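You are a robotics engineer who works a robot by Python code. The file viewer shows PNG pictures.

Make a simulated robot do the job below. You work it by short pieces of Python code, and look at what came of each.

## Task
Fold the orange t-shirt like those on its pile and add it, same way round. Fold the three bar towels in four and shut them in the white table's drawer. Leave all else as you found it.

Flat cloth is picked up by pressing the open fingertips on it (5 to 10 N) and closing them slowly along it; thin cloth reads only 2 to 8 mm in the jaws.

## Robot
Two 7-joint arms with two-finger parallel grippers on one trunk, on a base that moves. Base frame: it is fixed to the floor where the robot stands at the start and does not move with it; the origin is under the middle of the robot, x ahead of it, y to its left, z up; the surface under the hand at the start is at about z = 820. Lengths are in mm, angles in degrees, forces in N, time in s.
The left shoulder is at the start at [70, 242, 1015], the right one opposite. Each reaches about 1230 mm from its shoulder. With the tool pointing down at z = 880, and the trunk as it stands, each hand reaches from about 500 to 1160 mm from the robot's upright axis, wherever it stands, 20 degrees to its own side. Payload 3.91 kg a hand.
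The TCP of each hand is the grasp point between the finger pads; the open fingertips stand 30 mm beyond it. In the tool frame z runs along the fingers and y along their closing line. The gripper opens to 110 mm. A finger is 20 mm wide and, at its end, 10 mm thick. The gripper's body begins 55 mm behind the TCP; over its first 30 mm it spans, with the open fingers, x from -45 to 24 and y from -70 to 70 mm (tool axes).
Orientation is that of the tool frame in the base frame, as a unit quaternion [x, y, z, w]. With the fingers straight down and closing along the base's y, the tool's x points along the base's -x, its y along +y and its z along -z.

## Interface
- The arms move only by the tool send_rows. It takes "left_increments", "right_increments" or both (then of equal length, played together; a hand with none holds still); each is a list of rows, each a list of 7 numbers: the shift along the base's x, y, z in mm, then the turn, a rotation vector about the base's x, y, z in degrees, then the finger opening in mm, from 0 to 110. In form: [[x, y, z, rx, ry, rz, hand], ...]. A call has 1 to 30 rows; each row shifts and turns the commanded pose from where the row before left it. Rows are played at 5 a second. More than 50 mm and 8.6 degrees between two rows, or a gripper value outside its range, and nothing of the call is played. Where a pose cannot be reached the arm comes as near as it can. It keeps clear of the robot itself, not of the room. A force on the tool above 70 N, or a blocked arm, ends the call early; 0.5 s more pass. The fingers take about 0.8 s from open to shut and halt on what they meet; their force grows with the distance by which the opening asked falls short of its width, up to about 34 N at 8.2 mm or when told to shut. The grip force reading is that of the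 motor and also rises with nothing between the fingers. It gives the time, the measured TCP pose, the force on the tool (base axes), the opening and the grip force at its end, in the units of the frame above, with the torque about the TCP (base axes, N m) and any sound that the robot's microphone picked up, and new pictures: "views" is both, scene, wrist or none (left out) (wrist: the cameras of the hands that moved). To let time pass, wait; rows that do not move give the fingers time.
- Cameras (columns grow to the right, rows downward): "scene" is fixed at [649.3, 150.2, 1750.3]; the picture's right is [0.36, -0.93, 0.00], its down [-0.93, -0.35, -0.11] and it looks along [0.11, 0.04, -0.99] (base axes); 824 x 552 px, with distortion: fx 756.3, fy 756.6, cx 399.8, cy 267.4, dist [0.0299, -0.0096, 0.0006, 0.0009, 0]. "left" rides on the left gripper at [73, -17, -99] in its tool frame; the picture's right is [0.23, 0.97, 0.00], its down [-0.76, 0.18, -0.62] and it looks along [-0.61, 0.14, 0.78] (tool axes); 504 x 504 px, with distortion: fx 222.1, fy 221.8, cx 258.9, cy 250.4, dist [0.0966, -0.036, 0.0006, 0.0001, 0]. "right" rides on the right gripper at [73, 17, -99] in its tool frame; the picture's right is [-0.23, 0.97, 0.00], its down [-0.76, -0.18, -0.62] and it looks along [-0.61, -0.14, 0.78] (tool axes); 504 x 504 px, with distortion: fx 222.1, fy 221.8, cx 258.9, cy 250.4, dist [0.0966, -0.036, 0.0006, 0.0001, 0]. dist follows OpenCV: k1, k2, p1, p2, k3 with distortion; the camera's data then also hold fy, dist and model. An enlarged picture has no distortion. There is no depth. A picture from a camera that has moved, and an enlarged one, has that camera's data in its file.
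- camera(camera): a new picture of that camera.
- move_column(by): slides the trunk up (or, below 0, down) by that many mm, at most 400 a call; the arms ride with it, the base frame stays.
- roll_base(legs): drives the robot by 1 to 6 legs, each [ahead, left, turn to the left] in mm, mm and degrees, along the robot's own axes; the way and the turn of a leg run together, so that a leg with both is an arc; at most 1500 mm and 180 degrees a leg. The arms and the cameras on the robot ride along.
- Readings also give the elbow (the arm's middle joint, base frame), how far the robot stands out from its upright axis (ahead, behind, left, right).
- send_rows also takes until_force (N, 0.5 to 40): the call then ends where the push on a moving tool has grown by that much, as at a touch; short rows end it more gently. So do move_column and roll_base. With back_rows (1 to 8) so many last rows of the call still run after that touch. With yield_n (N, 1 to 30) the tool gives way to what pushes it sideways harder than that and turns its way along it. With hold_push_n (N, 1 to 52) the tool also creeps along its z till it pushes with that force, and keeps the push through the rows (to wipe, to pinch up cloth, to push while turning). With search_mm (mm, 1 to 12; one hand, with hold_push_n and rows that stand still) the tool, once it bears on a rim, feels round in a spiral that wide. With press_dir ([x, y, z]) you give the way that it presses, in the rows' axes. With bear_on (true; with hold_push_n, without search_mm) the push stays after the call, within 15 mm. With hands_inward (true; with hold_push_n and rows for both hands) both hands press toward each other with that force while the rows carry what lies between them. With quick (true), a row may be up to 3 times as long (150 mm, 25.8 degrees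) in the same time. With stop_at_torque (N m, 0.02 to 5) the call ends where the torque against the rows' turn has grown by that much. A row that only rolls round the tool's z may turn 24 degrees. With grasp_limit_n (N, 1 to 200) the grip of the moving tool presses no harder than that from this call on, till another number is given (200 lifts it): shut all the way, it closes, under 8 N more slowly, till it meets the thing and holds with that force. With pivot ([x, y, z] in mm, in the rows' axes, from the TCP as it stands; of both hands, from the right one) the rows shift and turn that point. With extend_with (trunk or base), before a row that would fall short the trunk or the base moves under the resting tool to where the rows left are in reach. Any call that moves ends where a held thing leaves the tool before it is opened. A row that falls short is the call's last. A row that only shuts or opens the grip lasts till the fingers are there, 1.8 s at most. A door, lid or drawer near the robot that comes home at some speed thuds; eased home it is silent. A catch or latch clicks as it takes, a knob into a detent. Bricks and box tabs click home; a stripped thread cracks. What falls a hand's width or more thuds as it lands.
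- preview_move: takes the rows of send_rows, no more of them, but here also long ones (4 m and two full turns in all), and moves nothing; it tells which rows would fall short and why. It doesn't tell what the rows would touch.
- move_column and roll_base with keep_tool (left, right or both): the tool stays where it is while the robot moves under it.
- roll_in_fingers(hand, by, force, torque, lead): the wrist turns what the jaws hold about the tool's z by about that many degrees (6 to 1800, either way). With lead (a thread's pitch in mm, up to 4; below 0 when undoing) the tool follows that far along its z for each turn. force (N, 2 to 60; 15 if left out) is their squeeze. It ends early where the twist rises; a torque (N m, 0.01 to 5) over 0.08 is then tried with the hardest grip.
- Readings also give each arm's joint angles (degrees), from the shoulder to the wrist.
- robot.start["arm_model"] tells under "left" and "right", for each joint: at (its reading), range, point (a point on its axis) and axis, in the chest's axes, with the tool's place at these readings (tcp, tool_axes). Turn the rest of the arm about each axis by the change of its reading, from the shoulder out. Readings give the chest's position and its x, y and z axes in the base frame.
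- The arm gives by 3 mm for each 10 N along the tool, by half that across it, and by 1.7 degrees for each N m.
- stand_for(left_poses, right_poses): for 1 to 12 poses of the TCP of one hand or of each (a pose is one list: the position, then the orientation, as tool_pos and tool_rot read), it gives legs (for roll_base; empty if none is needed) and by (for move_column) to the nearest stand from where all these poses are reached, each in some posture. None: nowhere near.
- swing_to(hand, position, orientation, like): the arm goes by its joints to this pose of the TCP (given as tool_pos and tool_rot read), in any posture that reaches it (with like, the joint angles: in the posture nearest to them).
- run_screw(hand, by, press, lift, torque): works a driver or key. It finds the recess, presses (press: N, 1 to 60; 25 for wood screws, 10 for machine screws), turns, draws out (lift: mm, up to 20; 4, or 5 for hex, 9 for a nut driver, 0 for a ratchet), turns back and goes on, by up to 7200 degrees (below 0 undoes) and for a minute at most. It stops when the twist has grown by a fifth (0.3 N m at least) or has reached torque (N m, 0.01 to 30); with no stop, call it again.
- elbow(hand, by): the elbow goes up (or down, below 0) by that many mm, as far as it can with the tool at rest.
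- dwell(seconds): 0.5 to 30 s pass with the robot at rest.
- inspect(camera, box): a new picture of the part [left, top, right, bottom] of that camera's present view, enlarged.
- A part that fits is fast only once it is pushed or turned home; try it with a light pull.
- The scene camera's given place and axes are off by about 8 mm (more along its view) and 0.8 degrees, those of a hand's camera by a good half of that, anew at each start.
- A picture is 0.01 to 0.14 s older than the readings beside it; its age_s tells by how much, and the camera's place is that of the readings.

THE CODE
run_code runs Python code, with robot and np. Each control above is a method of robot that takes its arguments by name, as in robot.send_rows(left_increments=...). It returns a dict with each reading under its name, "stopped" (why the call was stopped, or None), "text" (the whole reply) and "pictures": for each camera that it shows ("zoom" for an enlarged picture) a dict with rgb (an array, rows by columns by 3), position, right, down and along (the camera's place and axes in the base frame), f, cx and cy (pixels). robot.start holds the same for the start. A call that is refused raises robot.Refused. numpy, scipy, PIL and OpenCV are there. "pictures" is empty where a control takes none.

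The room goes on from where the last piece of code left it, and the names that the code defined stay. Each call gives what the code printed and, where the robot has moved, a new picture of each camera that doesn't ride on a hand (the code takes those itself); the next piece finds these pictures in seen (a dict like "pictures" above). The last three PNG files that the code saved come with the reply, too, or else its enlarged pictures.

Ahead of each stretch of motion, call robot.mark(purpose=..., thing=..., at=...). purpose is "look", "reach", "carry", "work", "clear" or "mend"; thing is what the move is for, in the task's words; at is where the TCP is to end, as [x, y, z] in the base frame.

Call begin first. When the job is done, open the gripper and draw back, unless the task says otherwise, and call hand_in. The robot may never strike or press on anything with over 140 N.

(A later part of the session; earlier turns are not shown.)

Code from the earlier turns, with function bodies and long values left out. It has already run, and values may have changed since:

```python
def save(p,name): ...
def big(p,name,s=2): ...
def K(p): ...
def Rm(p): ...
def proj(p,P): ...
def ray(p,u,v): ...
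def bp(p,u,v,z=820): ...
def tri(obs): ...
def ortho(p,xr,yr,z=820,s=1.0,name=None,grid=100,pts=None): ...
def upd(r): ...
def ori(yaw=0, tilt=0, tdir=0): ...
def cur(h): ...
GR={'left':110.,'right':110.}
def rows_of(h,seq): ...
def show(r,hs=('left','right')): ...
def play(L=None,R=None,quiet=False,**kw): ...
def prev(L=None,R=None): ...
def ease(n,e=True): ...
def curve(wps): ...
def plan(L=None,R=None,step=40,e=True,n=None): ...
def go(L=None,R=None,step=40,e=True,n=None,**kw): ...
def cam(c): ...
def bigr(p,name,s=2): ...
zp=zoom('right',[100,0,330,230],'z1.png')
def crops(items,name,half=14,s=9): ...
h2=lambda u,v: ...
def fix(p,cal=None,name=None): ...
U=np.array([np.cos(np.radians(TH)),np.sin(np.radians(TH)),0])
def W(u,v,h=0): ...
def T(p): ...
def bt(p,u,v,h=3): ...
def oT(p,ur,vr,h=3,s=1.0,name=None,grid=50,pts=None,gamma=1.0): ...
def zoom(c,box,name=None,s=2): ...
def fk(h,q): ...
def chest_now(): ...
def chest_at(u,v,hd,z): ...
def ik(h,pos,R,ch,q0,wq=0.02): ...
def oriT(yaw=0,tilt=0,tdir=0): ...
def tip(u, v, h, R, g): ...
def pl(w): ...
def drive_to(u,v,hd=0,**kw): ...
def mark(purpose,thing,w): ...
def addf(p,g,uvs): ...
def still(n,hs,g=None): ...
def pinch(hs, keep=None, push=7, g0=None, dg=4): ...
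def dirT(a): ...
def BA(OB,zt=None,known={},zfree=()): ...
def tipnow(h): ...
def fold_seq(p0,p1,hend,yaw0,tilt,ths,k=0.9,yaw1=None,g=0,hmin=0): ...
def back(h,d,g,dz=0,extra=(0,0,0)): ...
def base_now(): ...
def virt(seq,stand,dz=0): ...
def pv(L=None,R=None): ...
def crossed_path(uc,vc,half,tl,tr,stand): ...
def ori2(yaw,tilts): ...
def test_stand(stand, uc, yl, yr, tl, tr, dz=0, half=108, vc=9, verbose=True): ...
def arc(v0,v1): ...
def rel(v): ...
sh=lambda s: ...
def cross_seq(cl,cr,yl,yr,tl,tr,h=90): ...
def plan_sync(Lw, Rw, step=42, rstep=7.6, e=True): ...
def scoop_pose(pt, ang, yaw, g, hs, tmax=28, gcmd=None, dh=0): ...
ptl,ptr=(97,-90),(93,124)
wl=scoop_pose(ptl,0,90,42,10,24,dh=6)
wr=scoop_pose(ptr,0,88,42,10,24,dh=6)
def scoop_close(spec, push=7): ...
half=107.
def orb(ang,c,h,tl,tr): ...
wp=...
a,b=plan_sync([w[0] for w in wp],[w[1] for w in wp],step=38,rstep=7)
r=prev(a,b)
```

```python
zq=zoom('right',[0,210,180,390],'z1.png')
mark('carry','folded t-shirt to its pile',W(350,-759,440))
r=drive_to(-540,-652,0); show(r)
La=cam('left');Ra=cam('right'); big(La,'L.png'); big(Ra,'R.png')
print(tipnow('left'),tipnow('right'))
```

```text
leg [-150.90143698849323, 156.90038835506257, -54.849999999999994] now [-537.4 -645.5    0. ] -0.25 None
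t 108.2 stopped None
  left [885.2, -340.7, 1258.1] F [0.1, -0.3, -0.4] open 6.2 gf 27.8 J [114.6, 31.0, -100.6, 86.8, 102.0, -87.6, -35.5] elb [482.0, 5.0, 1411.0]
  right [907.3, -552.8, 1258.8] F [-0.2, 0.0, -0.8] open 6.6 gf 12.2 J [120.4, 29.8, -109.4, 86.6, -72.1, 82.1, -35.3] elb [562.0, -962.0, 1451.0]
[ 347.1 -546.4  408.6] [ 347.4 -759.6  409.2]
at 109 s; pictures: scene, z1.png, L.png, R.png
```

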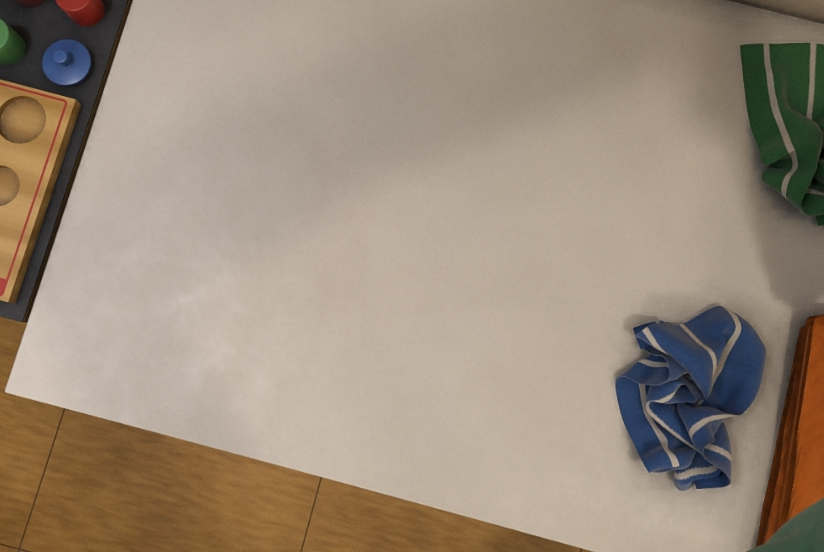

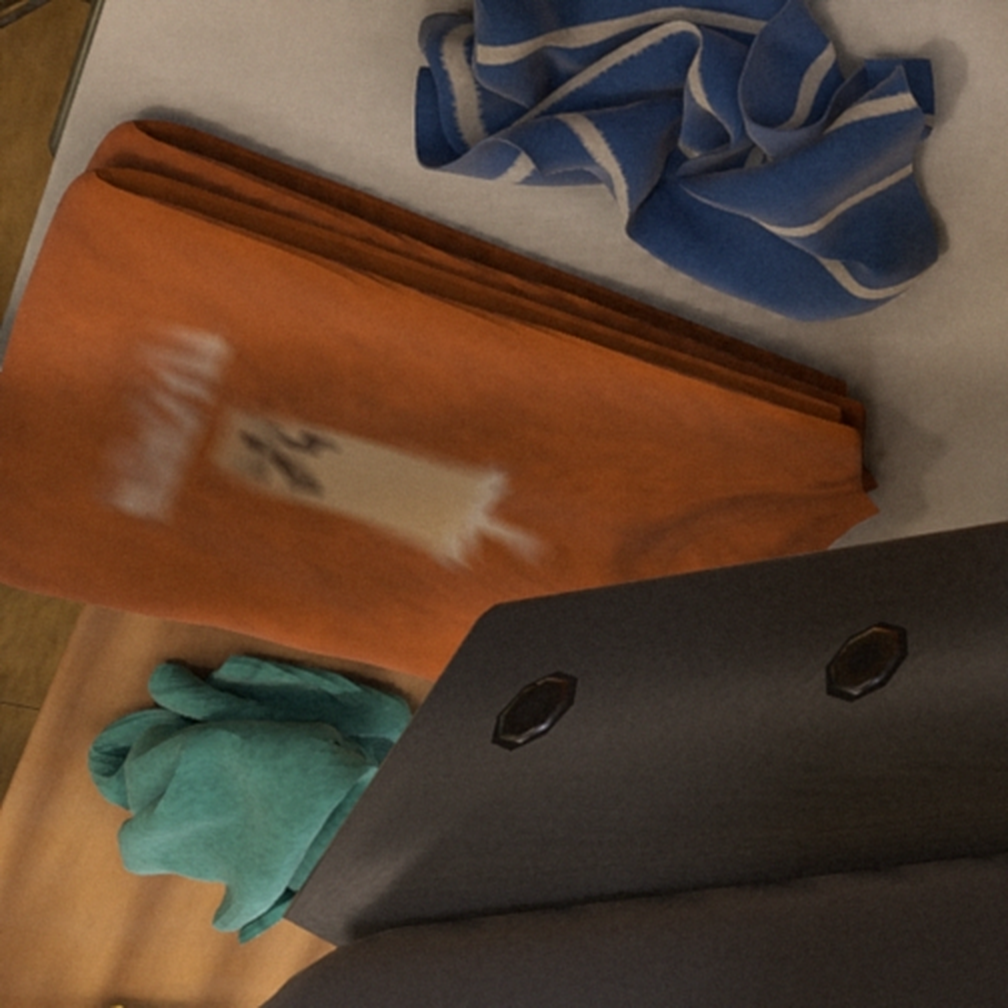

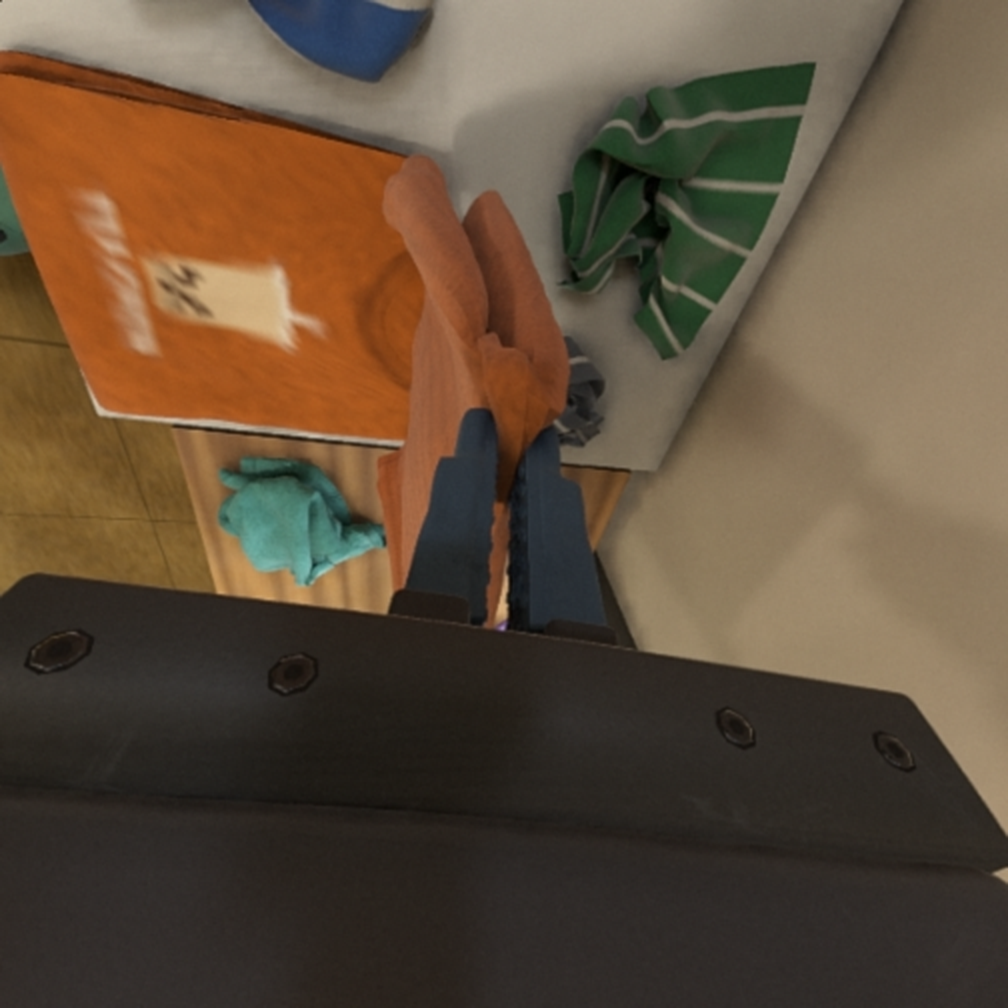

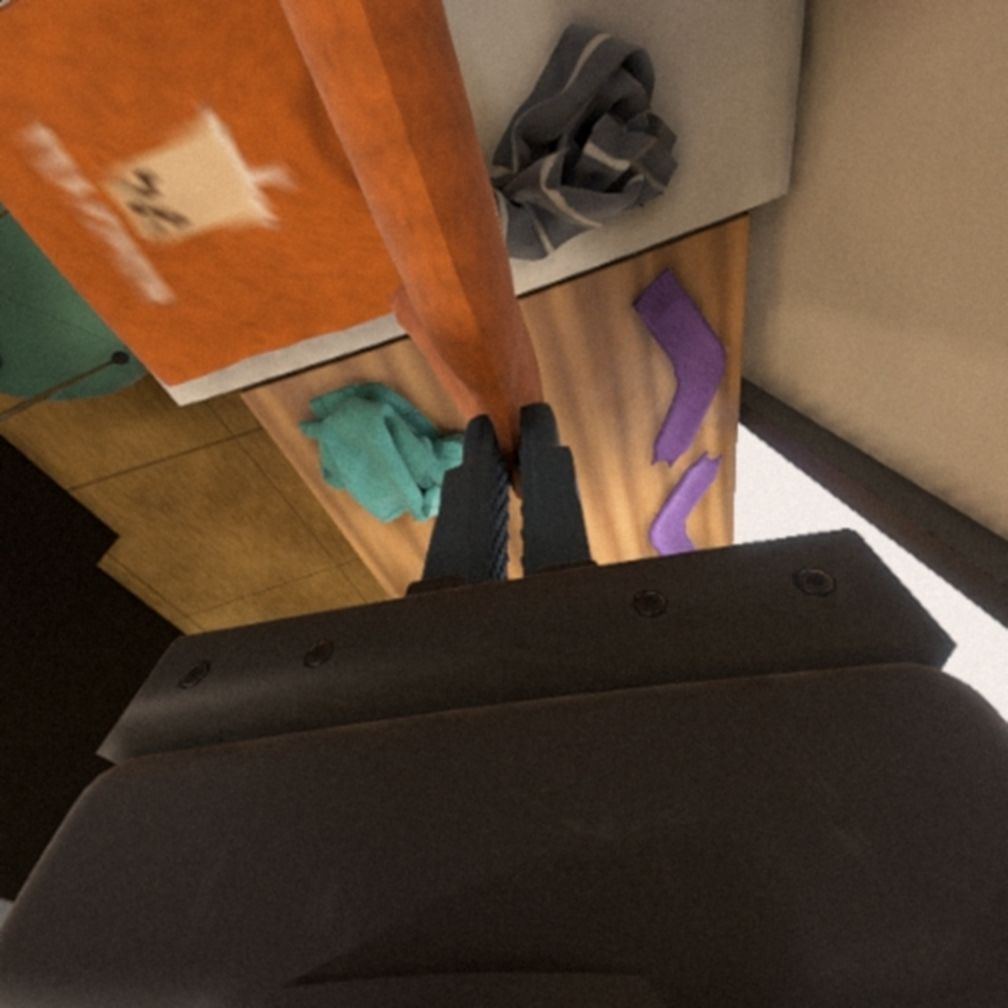

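```python
for o in([(La,283,265),(Ra,207,108),(zp,645,605),(zq,505,480)],[(La,293,349),(Ra,275,222),(zp,495,632),(zq,460,565)],[(zp,752,887),(zq,878,510)],[(zp,812,75),(zq,95,172)],[(zp,855,828),(zq,858,428)],[(zp,153,202),(Ra,170,386),(La,101,408)]):
    X,e=tri([(fix(p),*h2(u,v)) for p,u,v in o]); print(T(X),np.round(e,1))
oT(La,(-60,460),(-860,-420),h=32,s=2,name='o1.png');oT(Ra,(-60,460),(-860,-420),h=32,s=2,name='o2.png')
```

```text
[ 205.4 -616.3   38. ] [2.6 4.9 4.9 6.3]
[ 207.9 -694.1   34. ] [3.5 4.1 3.7 5.6]
[ 374.6 -572.8   23.1] [2.1 2.1]
[  27.6 -522.6   33.6] [3.7 3.7]
[ 336.7 -510.7   34.5] [1. 1.]
[  25.4 -792.7   29.9] [4.2 5.4 5.6]
at 109 s; pictures: o1.png, o2.png
```

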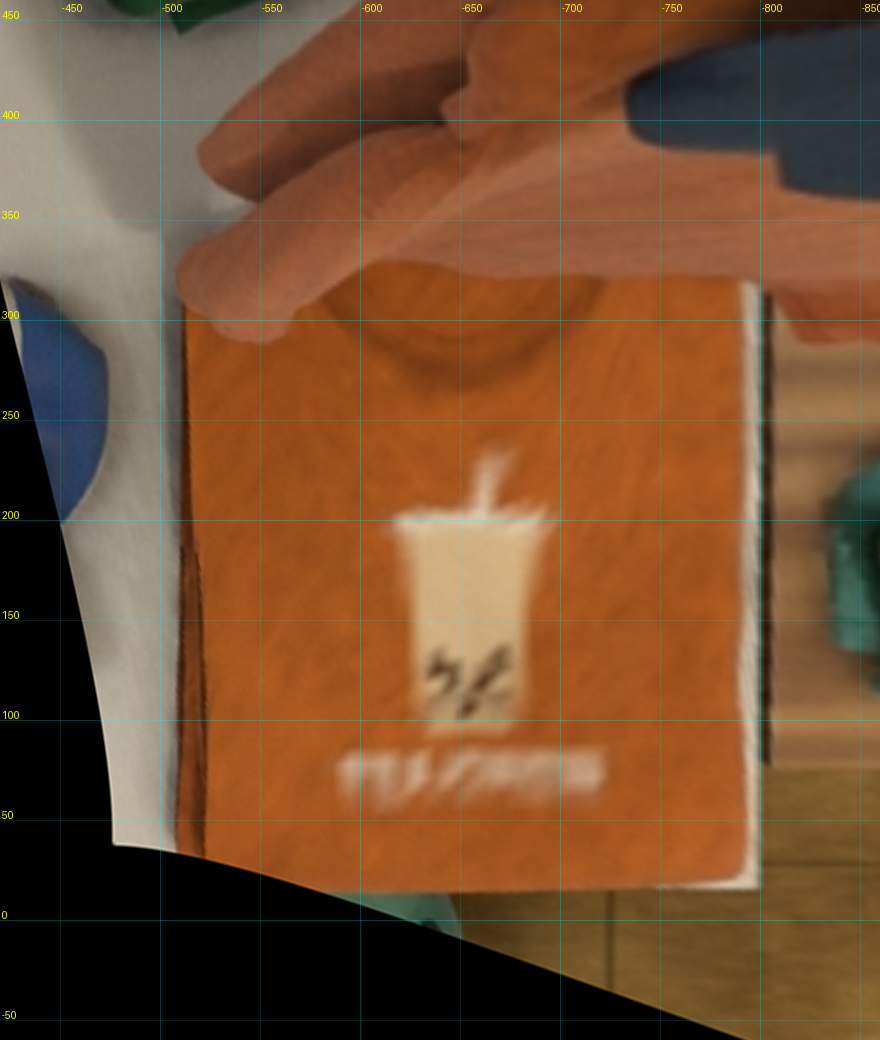

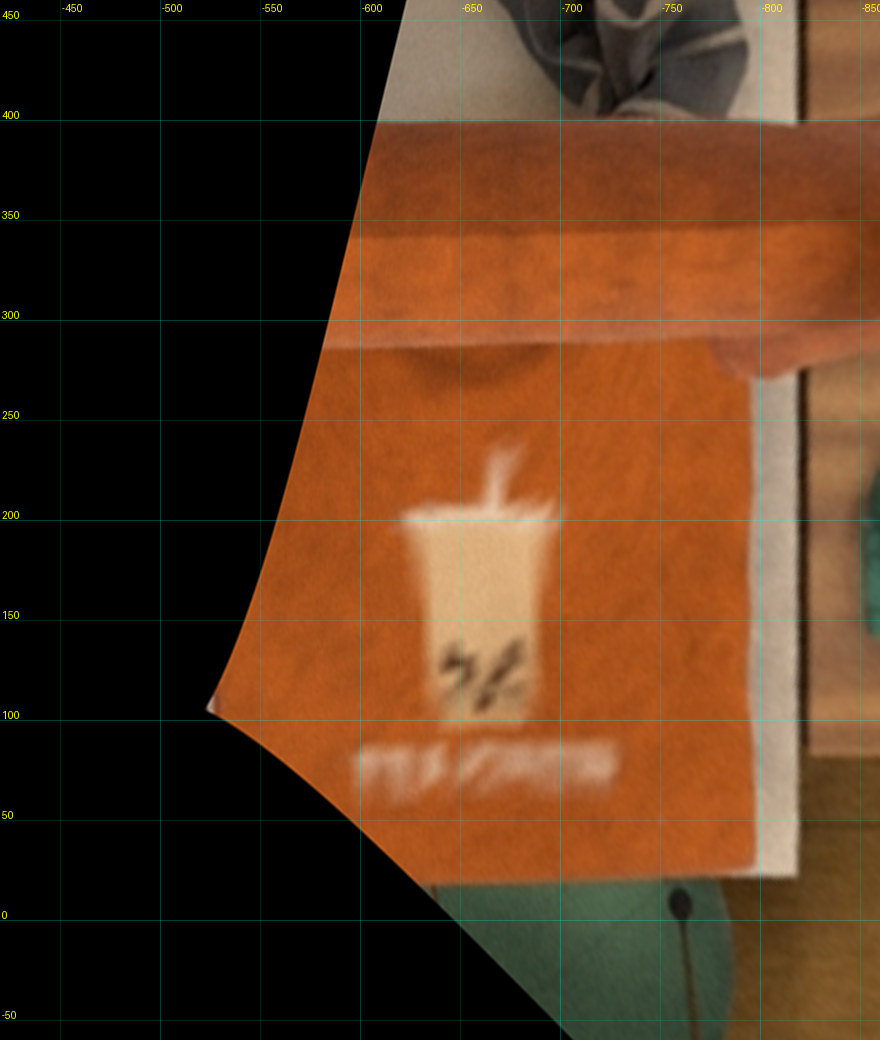

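```python
def two(u,h,t,vc=-654,g=0): return tip(u,vc+107,h,oriT(-90,t,0),g),tip(u,vc-107,h,oriT(-92,t,0),g)
wp=[two(368,385,10),two(352,350,13),two(290,293,20),two(200,205,32),two(120,125,44),two(72,74,50),two(48,54,52)]
a,b=plan_sync([w[0] for w in wp],[w[1] for w in wp],step=28,rstep=7); print(len(a))
r=prev(a,b)
if 'every row' in r['text']:
    mark('carry','folded t-shirt onto its pile',b[-1])
    play(a,b)
    La=cam('left');Ra=cam('right'); big(La,'L.png'); big(Ra,'R.png')
    print(tipnow('left'),tipnow('right'))
```

```text
21
PREVIEW every row is in reach
t 115.1 stopped None
  left [568.1, -374.0, 892.5] F [0.3, 0.0, 1.3] open 5.9 gf 26.7 J [91.7, 37.7, -124.0, 141.9, 15.2, -91.7, 27.5] elb [482.0, 65.0, 1206.0]
  right [589.7, -586.8, 892.0] F [0.5, 0.0, -0.1] open 6.6 gf 11.7 J [99.5, 34.1, -132.7, 142.2, -164.0, 88.2, 37.0] elb [601.0, -1000.0, 1266.0]
  >> left joints allow a turn about the tool's z of: [220.0, -250.0] | right joints allow a turn about the tool's z of: [140.0, -220.0]
[  46.7 -547.    54. ] [  46.5 -761.2   53.6]
at 115 s; pictures: scene, L.png, R.png
```

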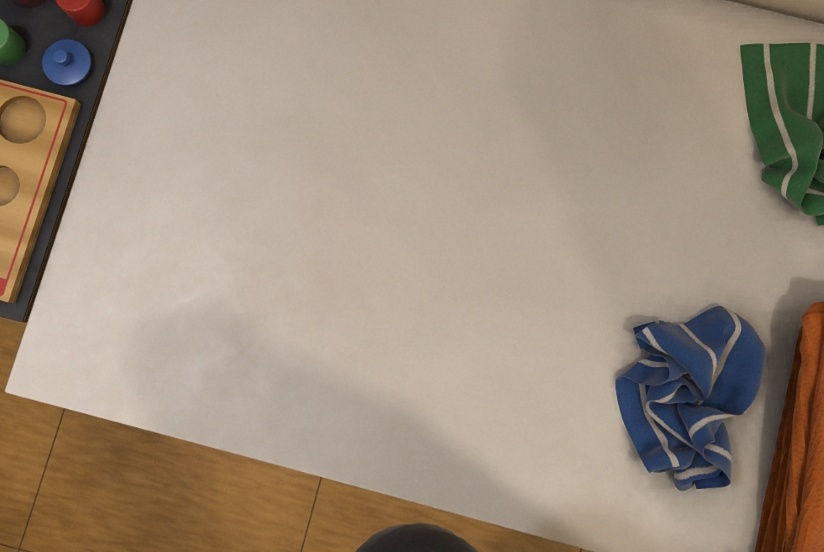

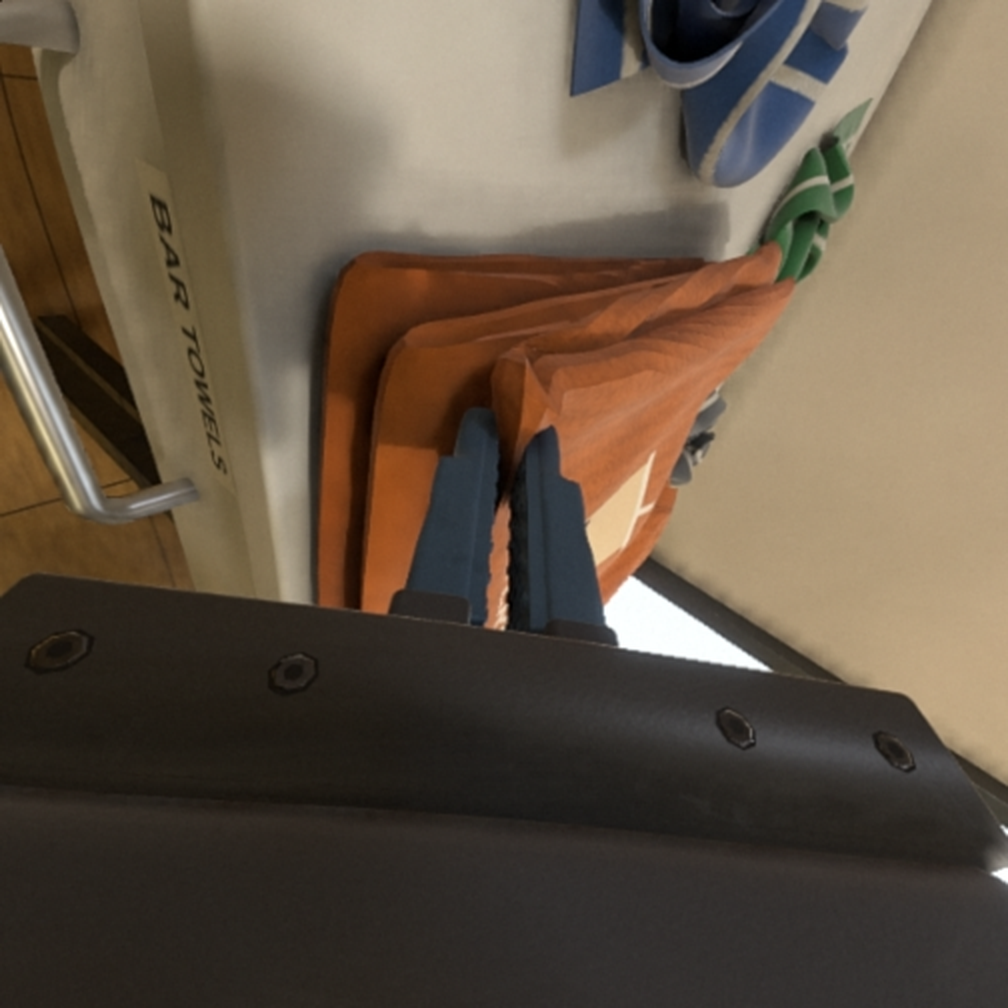

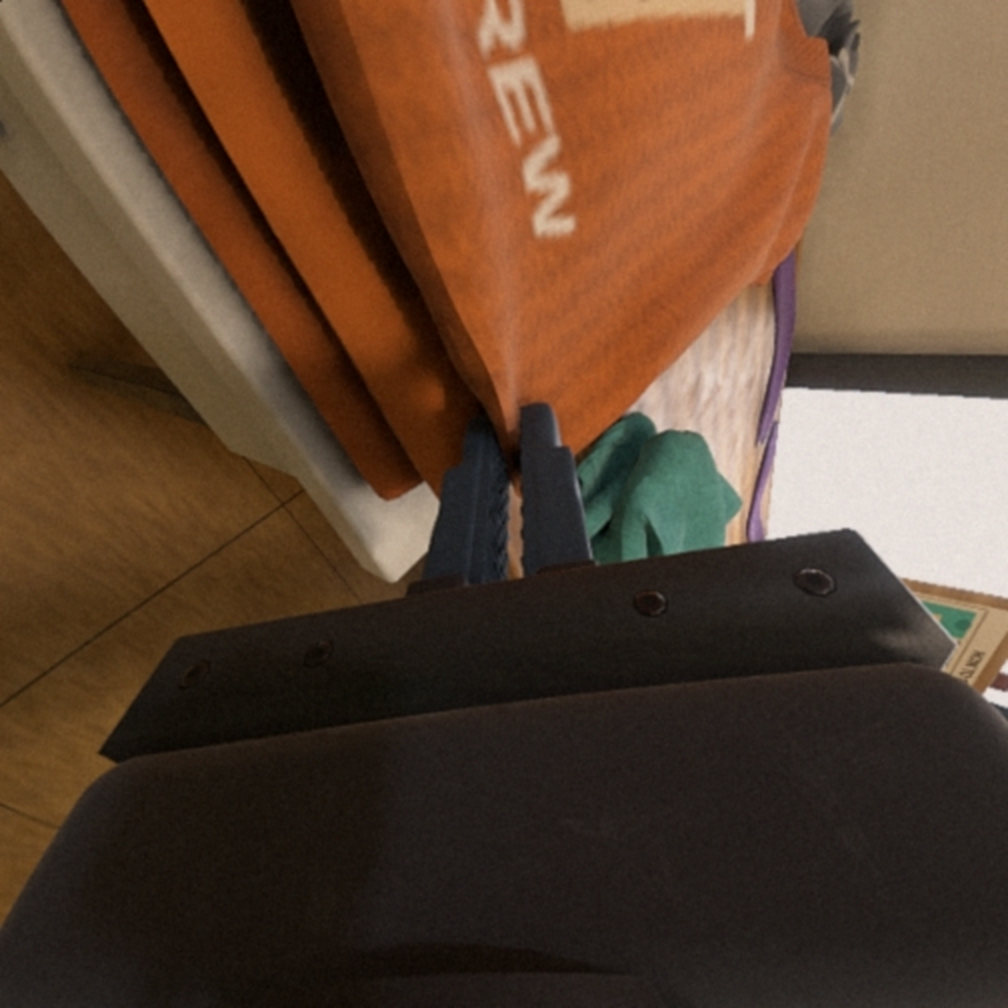

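```python
zs=zoom('scene',[700,270,824,400],'z1.png',1.5); zl=zoom('left',[310,80,430,200],'z2.png'); zr=zoom('right',[340,0,500,160],'z3.png'); Lp=La;Rp=Ra
S3=cam('scene')
for h in(45,55,65): print(bt(S3,812,303,h))
X,e=tri([(fix(S3),812,303),(fix(La),*h2(778,245))]); print(T(X),e)
```

```text
[ 346.7 -499.9   45. ]
[ 344.6 -494.7   55. ]
[ 342.5 -489.5   65. ]
[ 346.4 -497.9   45.1] [1.7177716774759286, 1.7177716774760028]
at 115 s; pictures: z1.png, z2.png, z3.png
```

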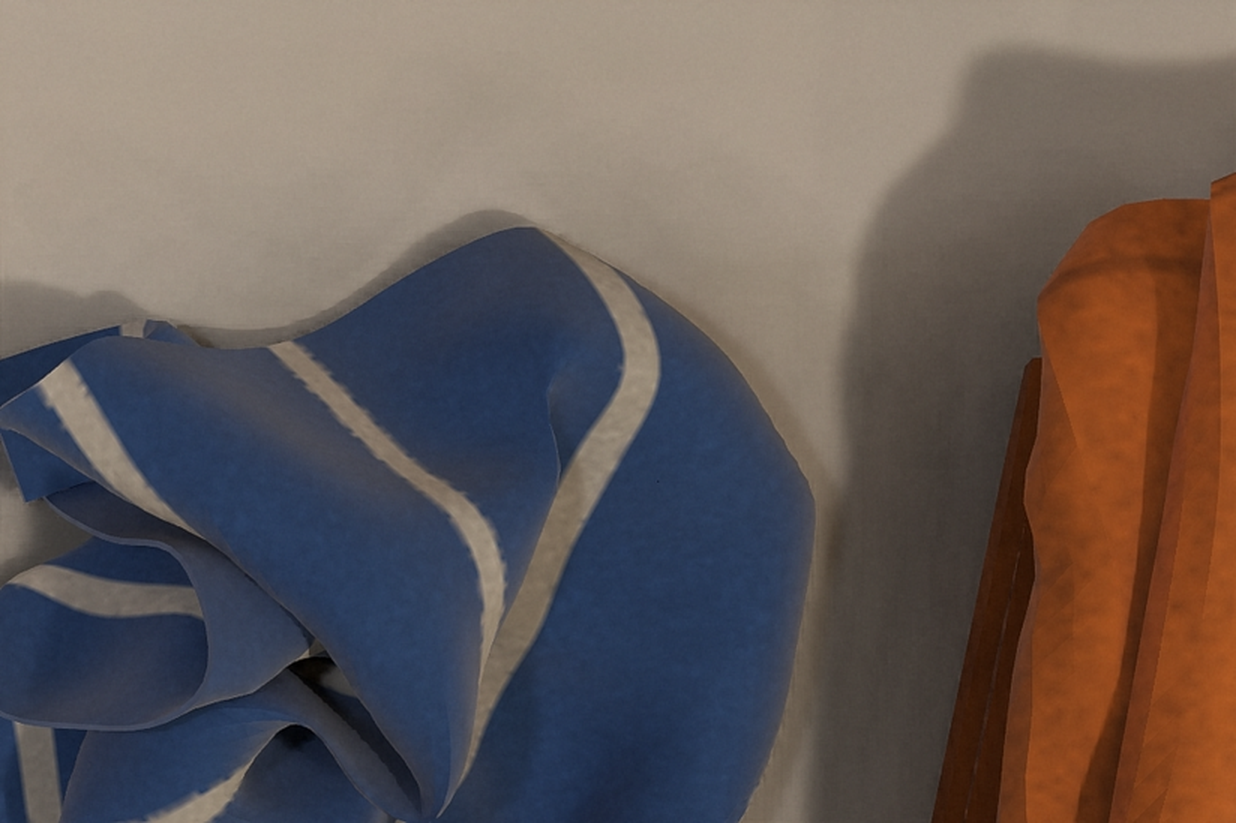

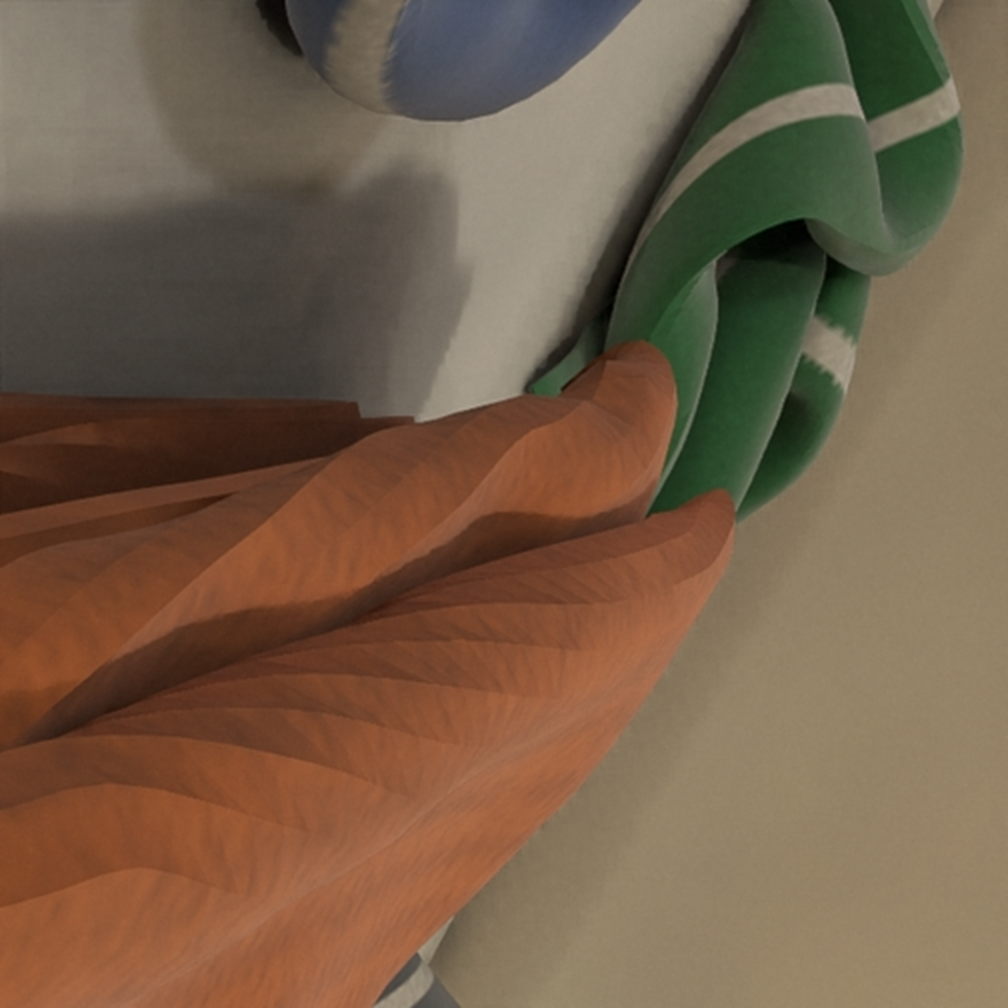

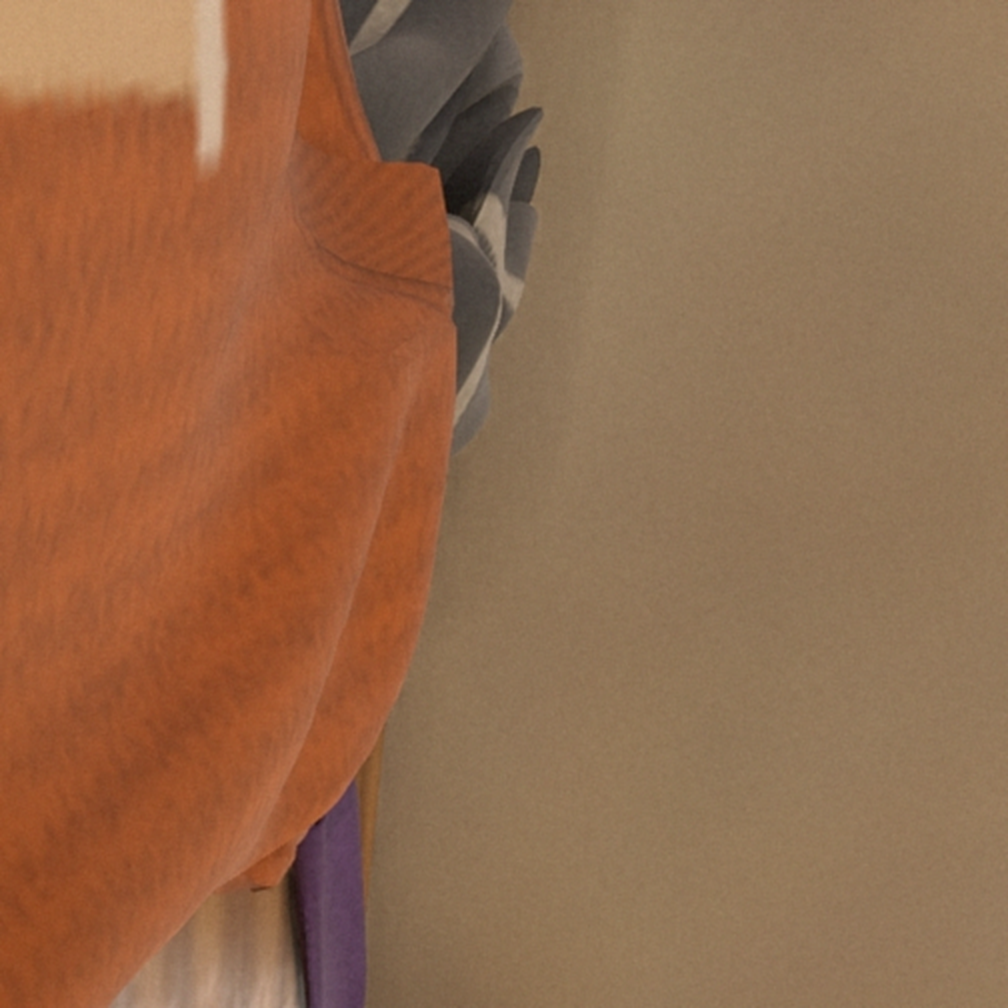

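```python
mark('clear','folded t-shirt',cur('right')[0]-55*U)
pl0,Rl0,_=cur('left');pr0,Rr0,_=cur('right')
play([(pl0+[0,0,2],Rl0,18),(pl0+[0,0,4],Rl0,22),(pl0+[0,0,4],Rl0,22)],[(pr0+[0,0,2],Rr0,18),(pr0+[0,0,4],Rr0,22),(pr0+[0,0,4],Rr0,22)],quiet=True)
r=upd(robot.roll_base(legs=[[-55,0,0]])); show(r)
print(base_now(),tipnow('left'),tipnow('right'))
La=cam('left');Ra=cam('right'); big(La,'L.png'); big(Ra,'R.png')
```

```text
t 117.9 stopped None
  left [512.4, -380.1, 897.8] F [0.3, -0.7, 0.2] open 21.8 gf 0.0 J [91.9, 38.0, -123.6, 142.2, 15.5, -91.5, 27.5] elb [426.0, 60.9, 1208.0]
  right [534.1, -593.2, 897.4] F [0.0, -0.2, -0.6] open 21.8 gf 0.1 J [99.9, 34.3, -132.4, 142.4, -163.4, 88.1, 36.7] elb [545.0, -1008.0, 1269.0]
(np.float64(-589.0593682830113), np.float64(-648.4374145883469), -0.25) [  -9.3 -547.6   59.4] [  -9.4 -761.9   59. ]
at 118 s; pictures: scene, L.png, R.png
```

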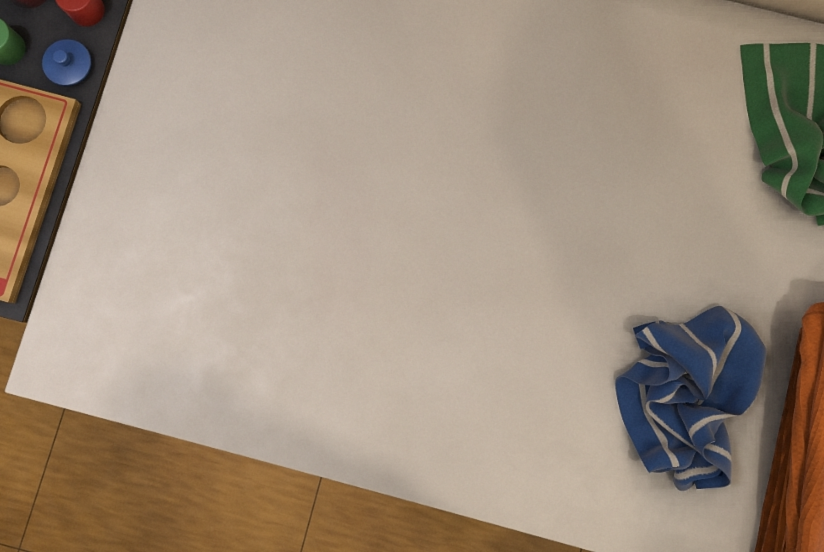

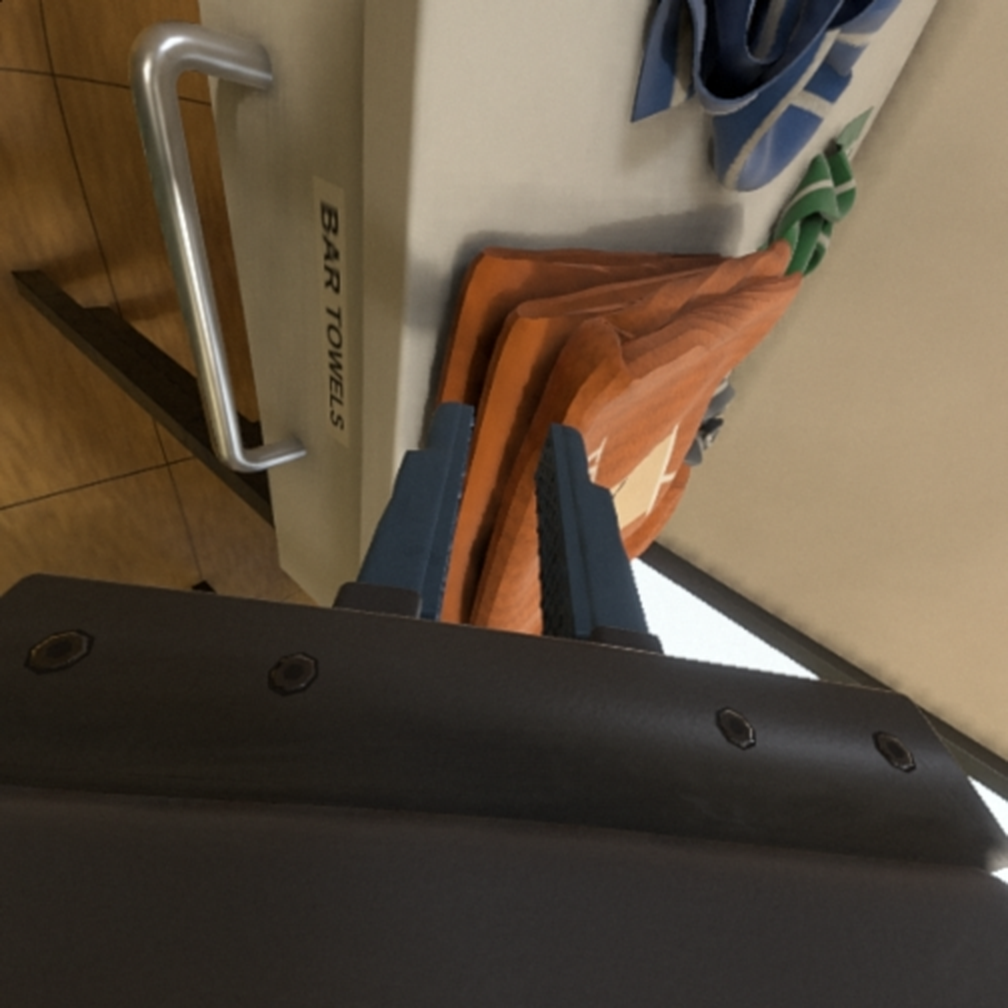

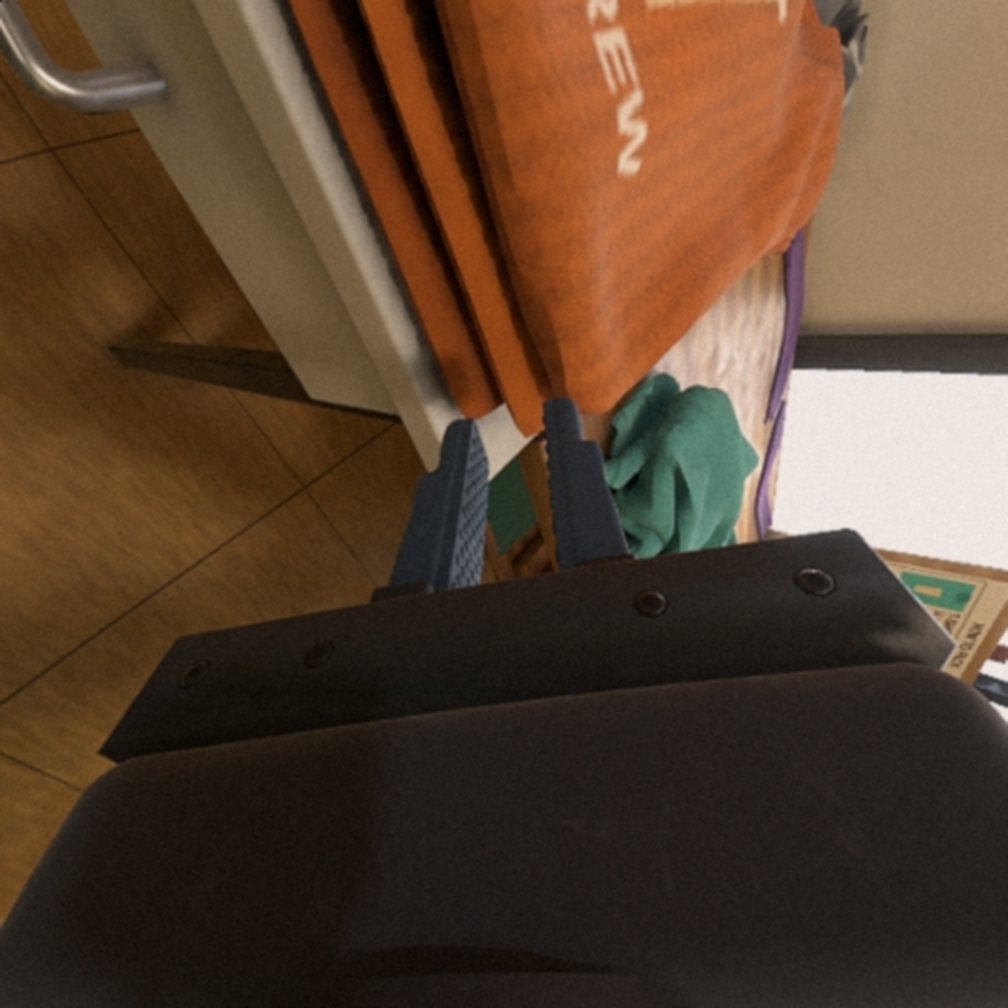

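```python
Lh2,Rh2=La,Ra
wl=tip(190,-530,330,oriT(-25),38); wr=tip(190,-760,330,oriT(0),38)
a,b=plan_sync([tip(20,-545,150,oriT(-75,35,0),30),wl],[tip(20,-762,150,oriT(-70,35,0),30),wr])
r=prev(a,b)
if 'every row' in r['text']:
    mark('reach','green bar towel',wr)
    play(a,b)
    La=cam('left');Ra=cam('right'); big(Ra,'R.png')
    oT(La,(-60,460),(-860,-420),h=52,s=2,name='o1.png');oT(Ra,(-60,460),(-860,-420),h=52,s=2,name='o2.png')
```

```text
PREVIEW every row is in reach
t 121.6 stopped None
  left [733.5, -339.1, 1179.5] F [0.2, -0.2, 0.2] open 35.9 gf 0.1 J [105.8, 37.9, -93.4, 99.9, 102.9, -93.8, 37.3] elb [415.0, 54.0, 1334.0]
  right [756.8, -569.0, 1179.6] F [0.2, 0.0, -0.4] open 35.9 gf 0.1 J [122.1, 33.1, -115.8, 99.3, -64.8, 79.4, -122.6] elb [492.0, -998.0, 1451.0]
  >> left joints allow a turn about the tool's z of: [210.0, -140.0] | right joints allow a turn about the tool's z of: [310.0, -50.0]
at 122 s; pictures: scene, R.png, o1.png, o2.png
```

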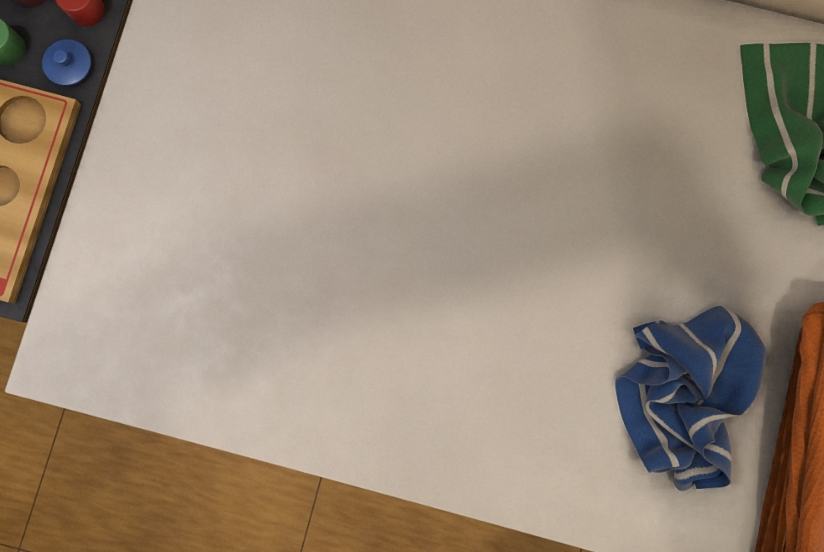

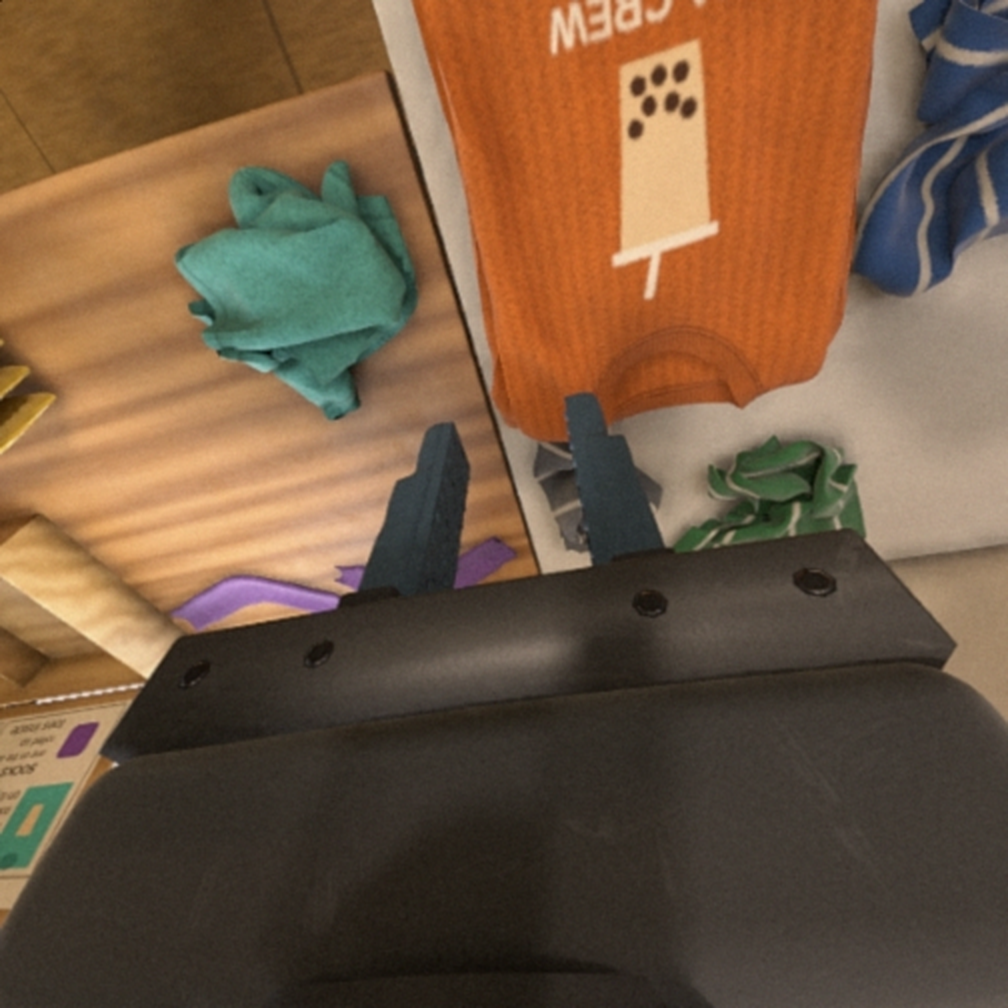

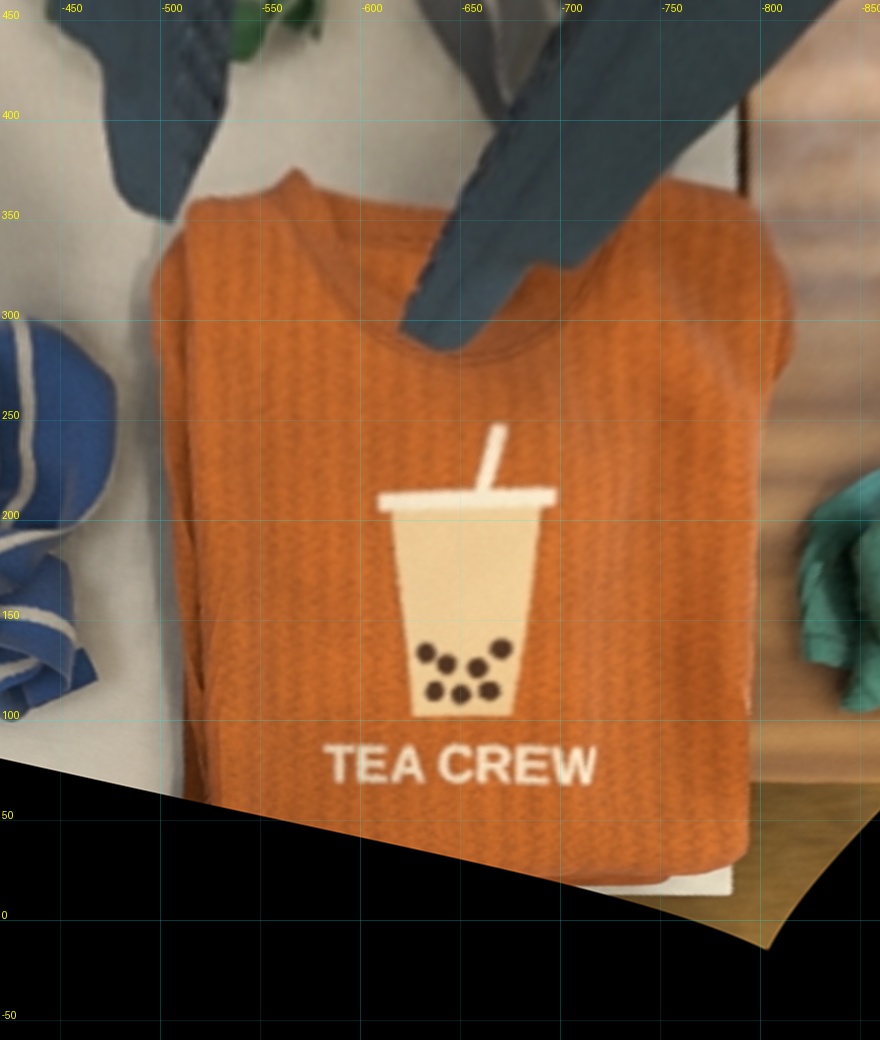

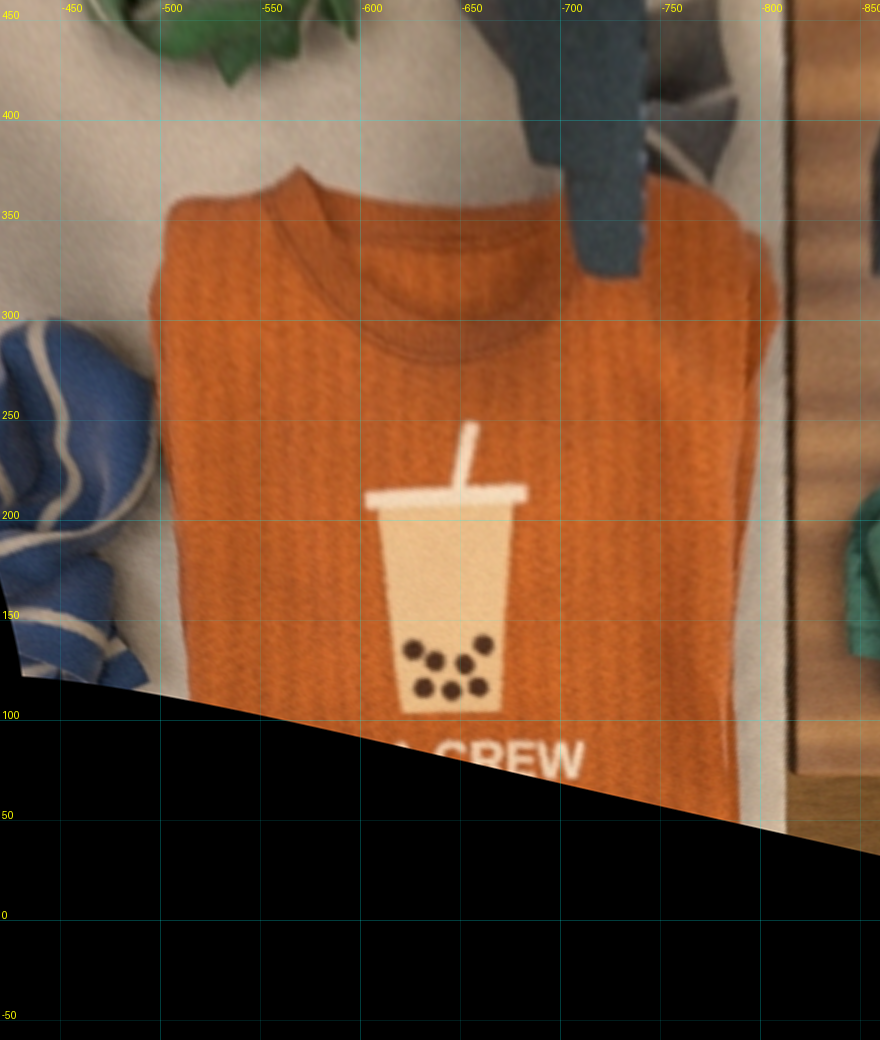

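```python
z1=zoom('right',[215,130,325,240],'z1.png'); z2=zoom('right',[350,100,460,210],'z2.png'); big(La,'L.png')
```

```text
at 122 s; pictures: z1.png, z2.png, L.png
```

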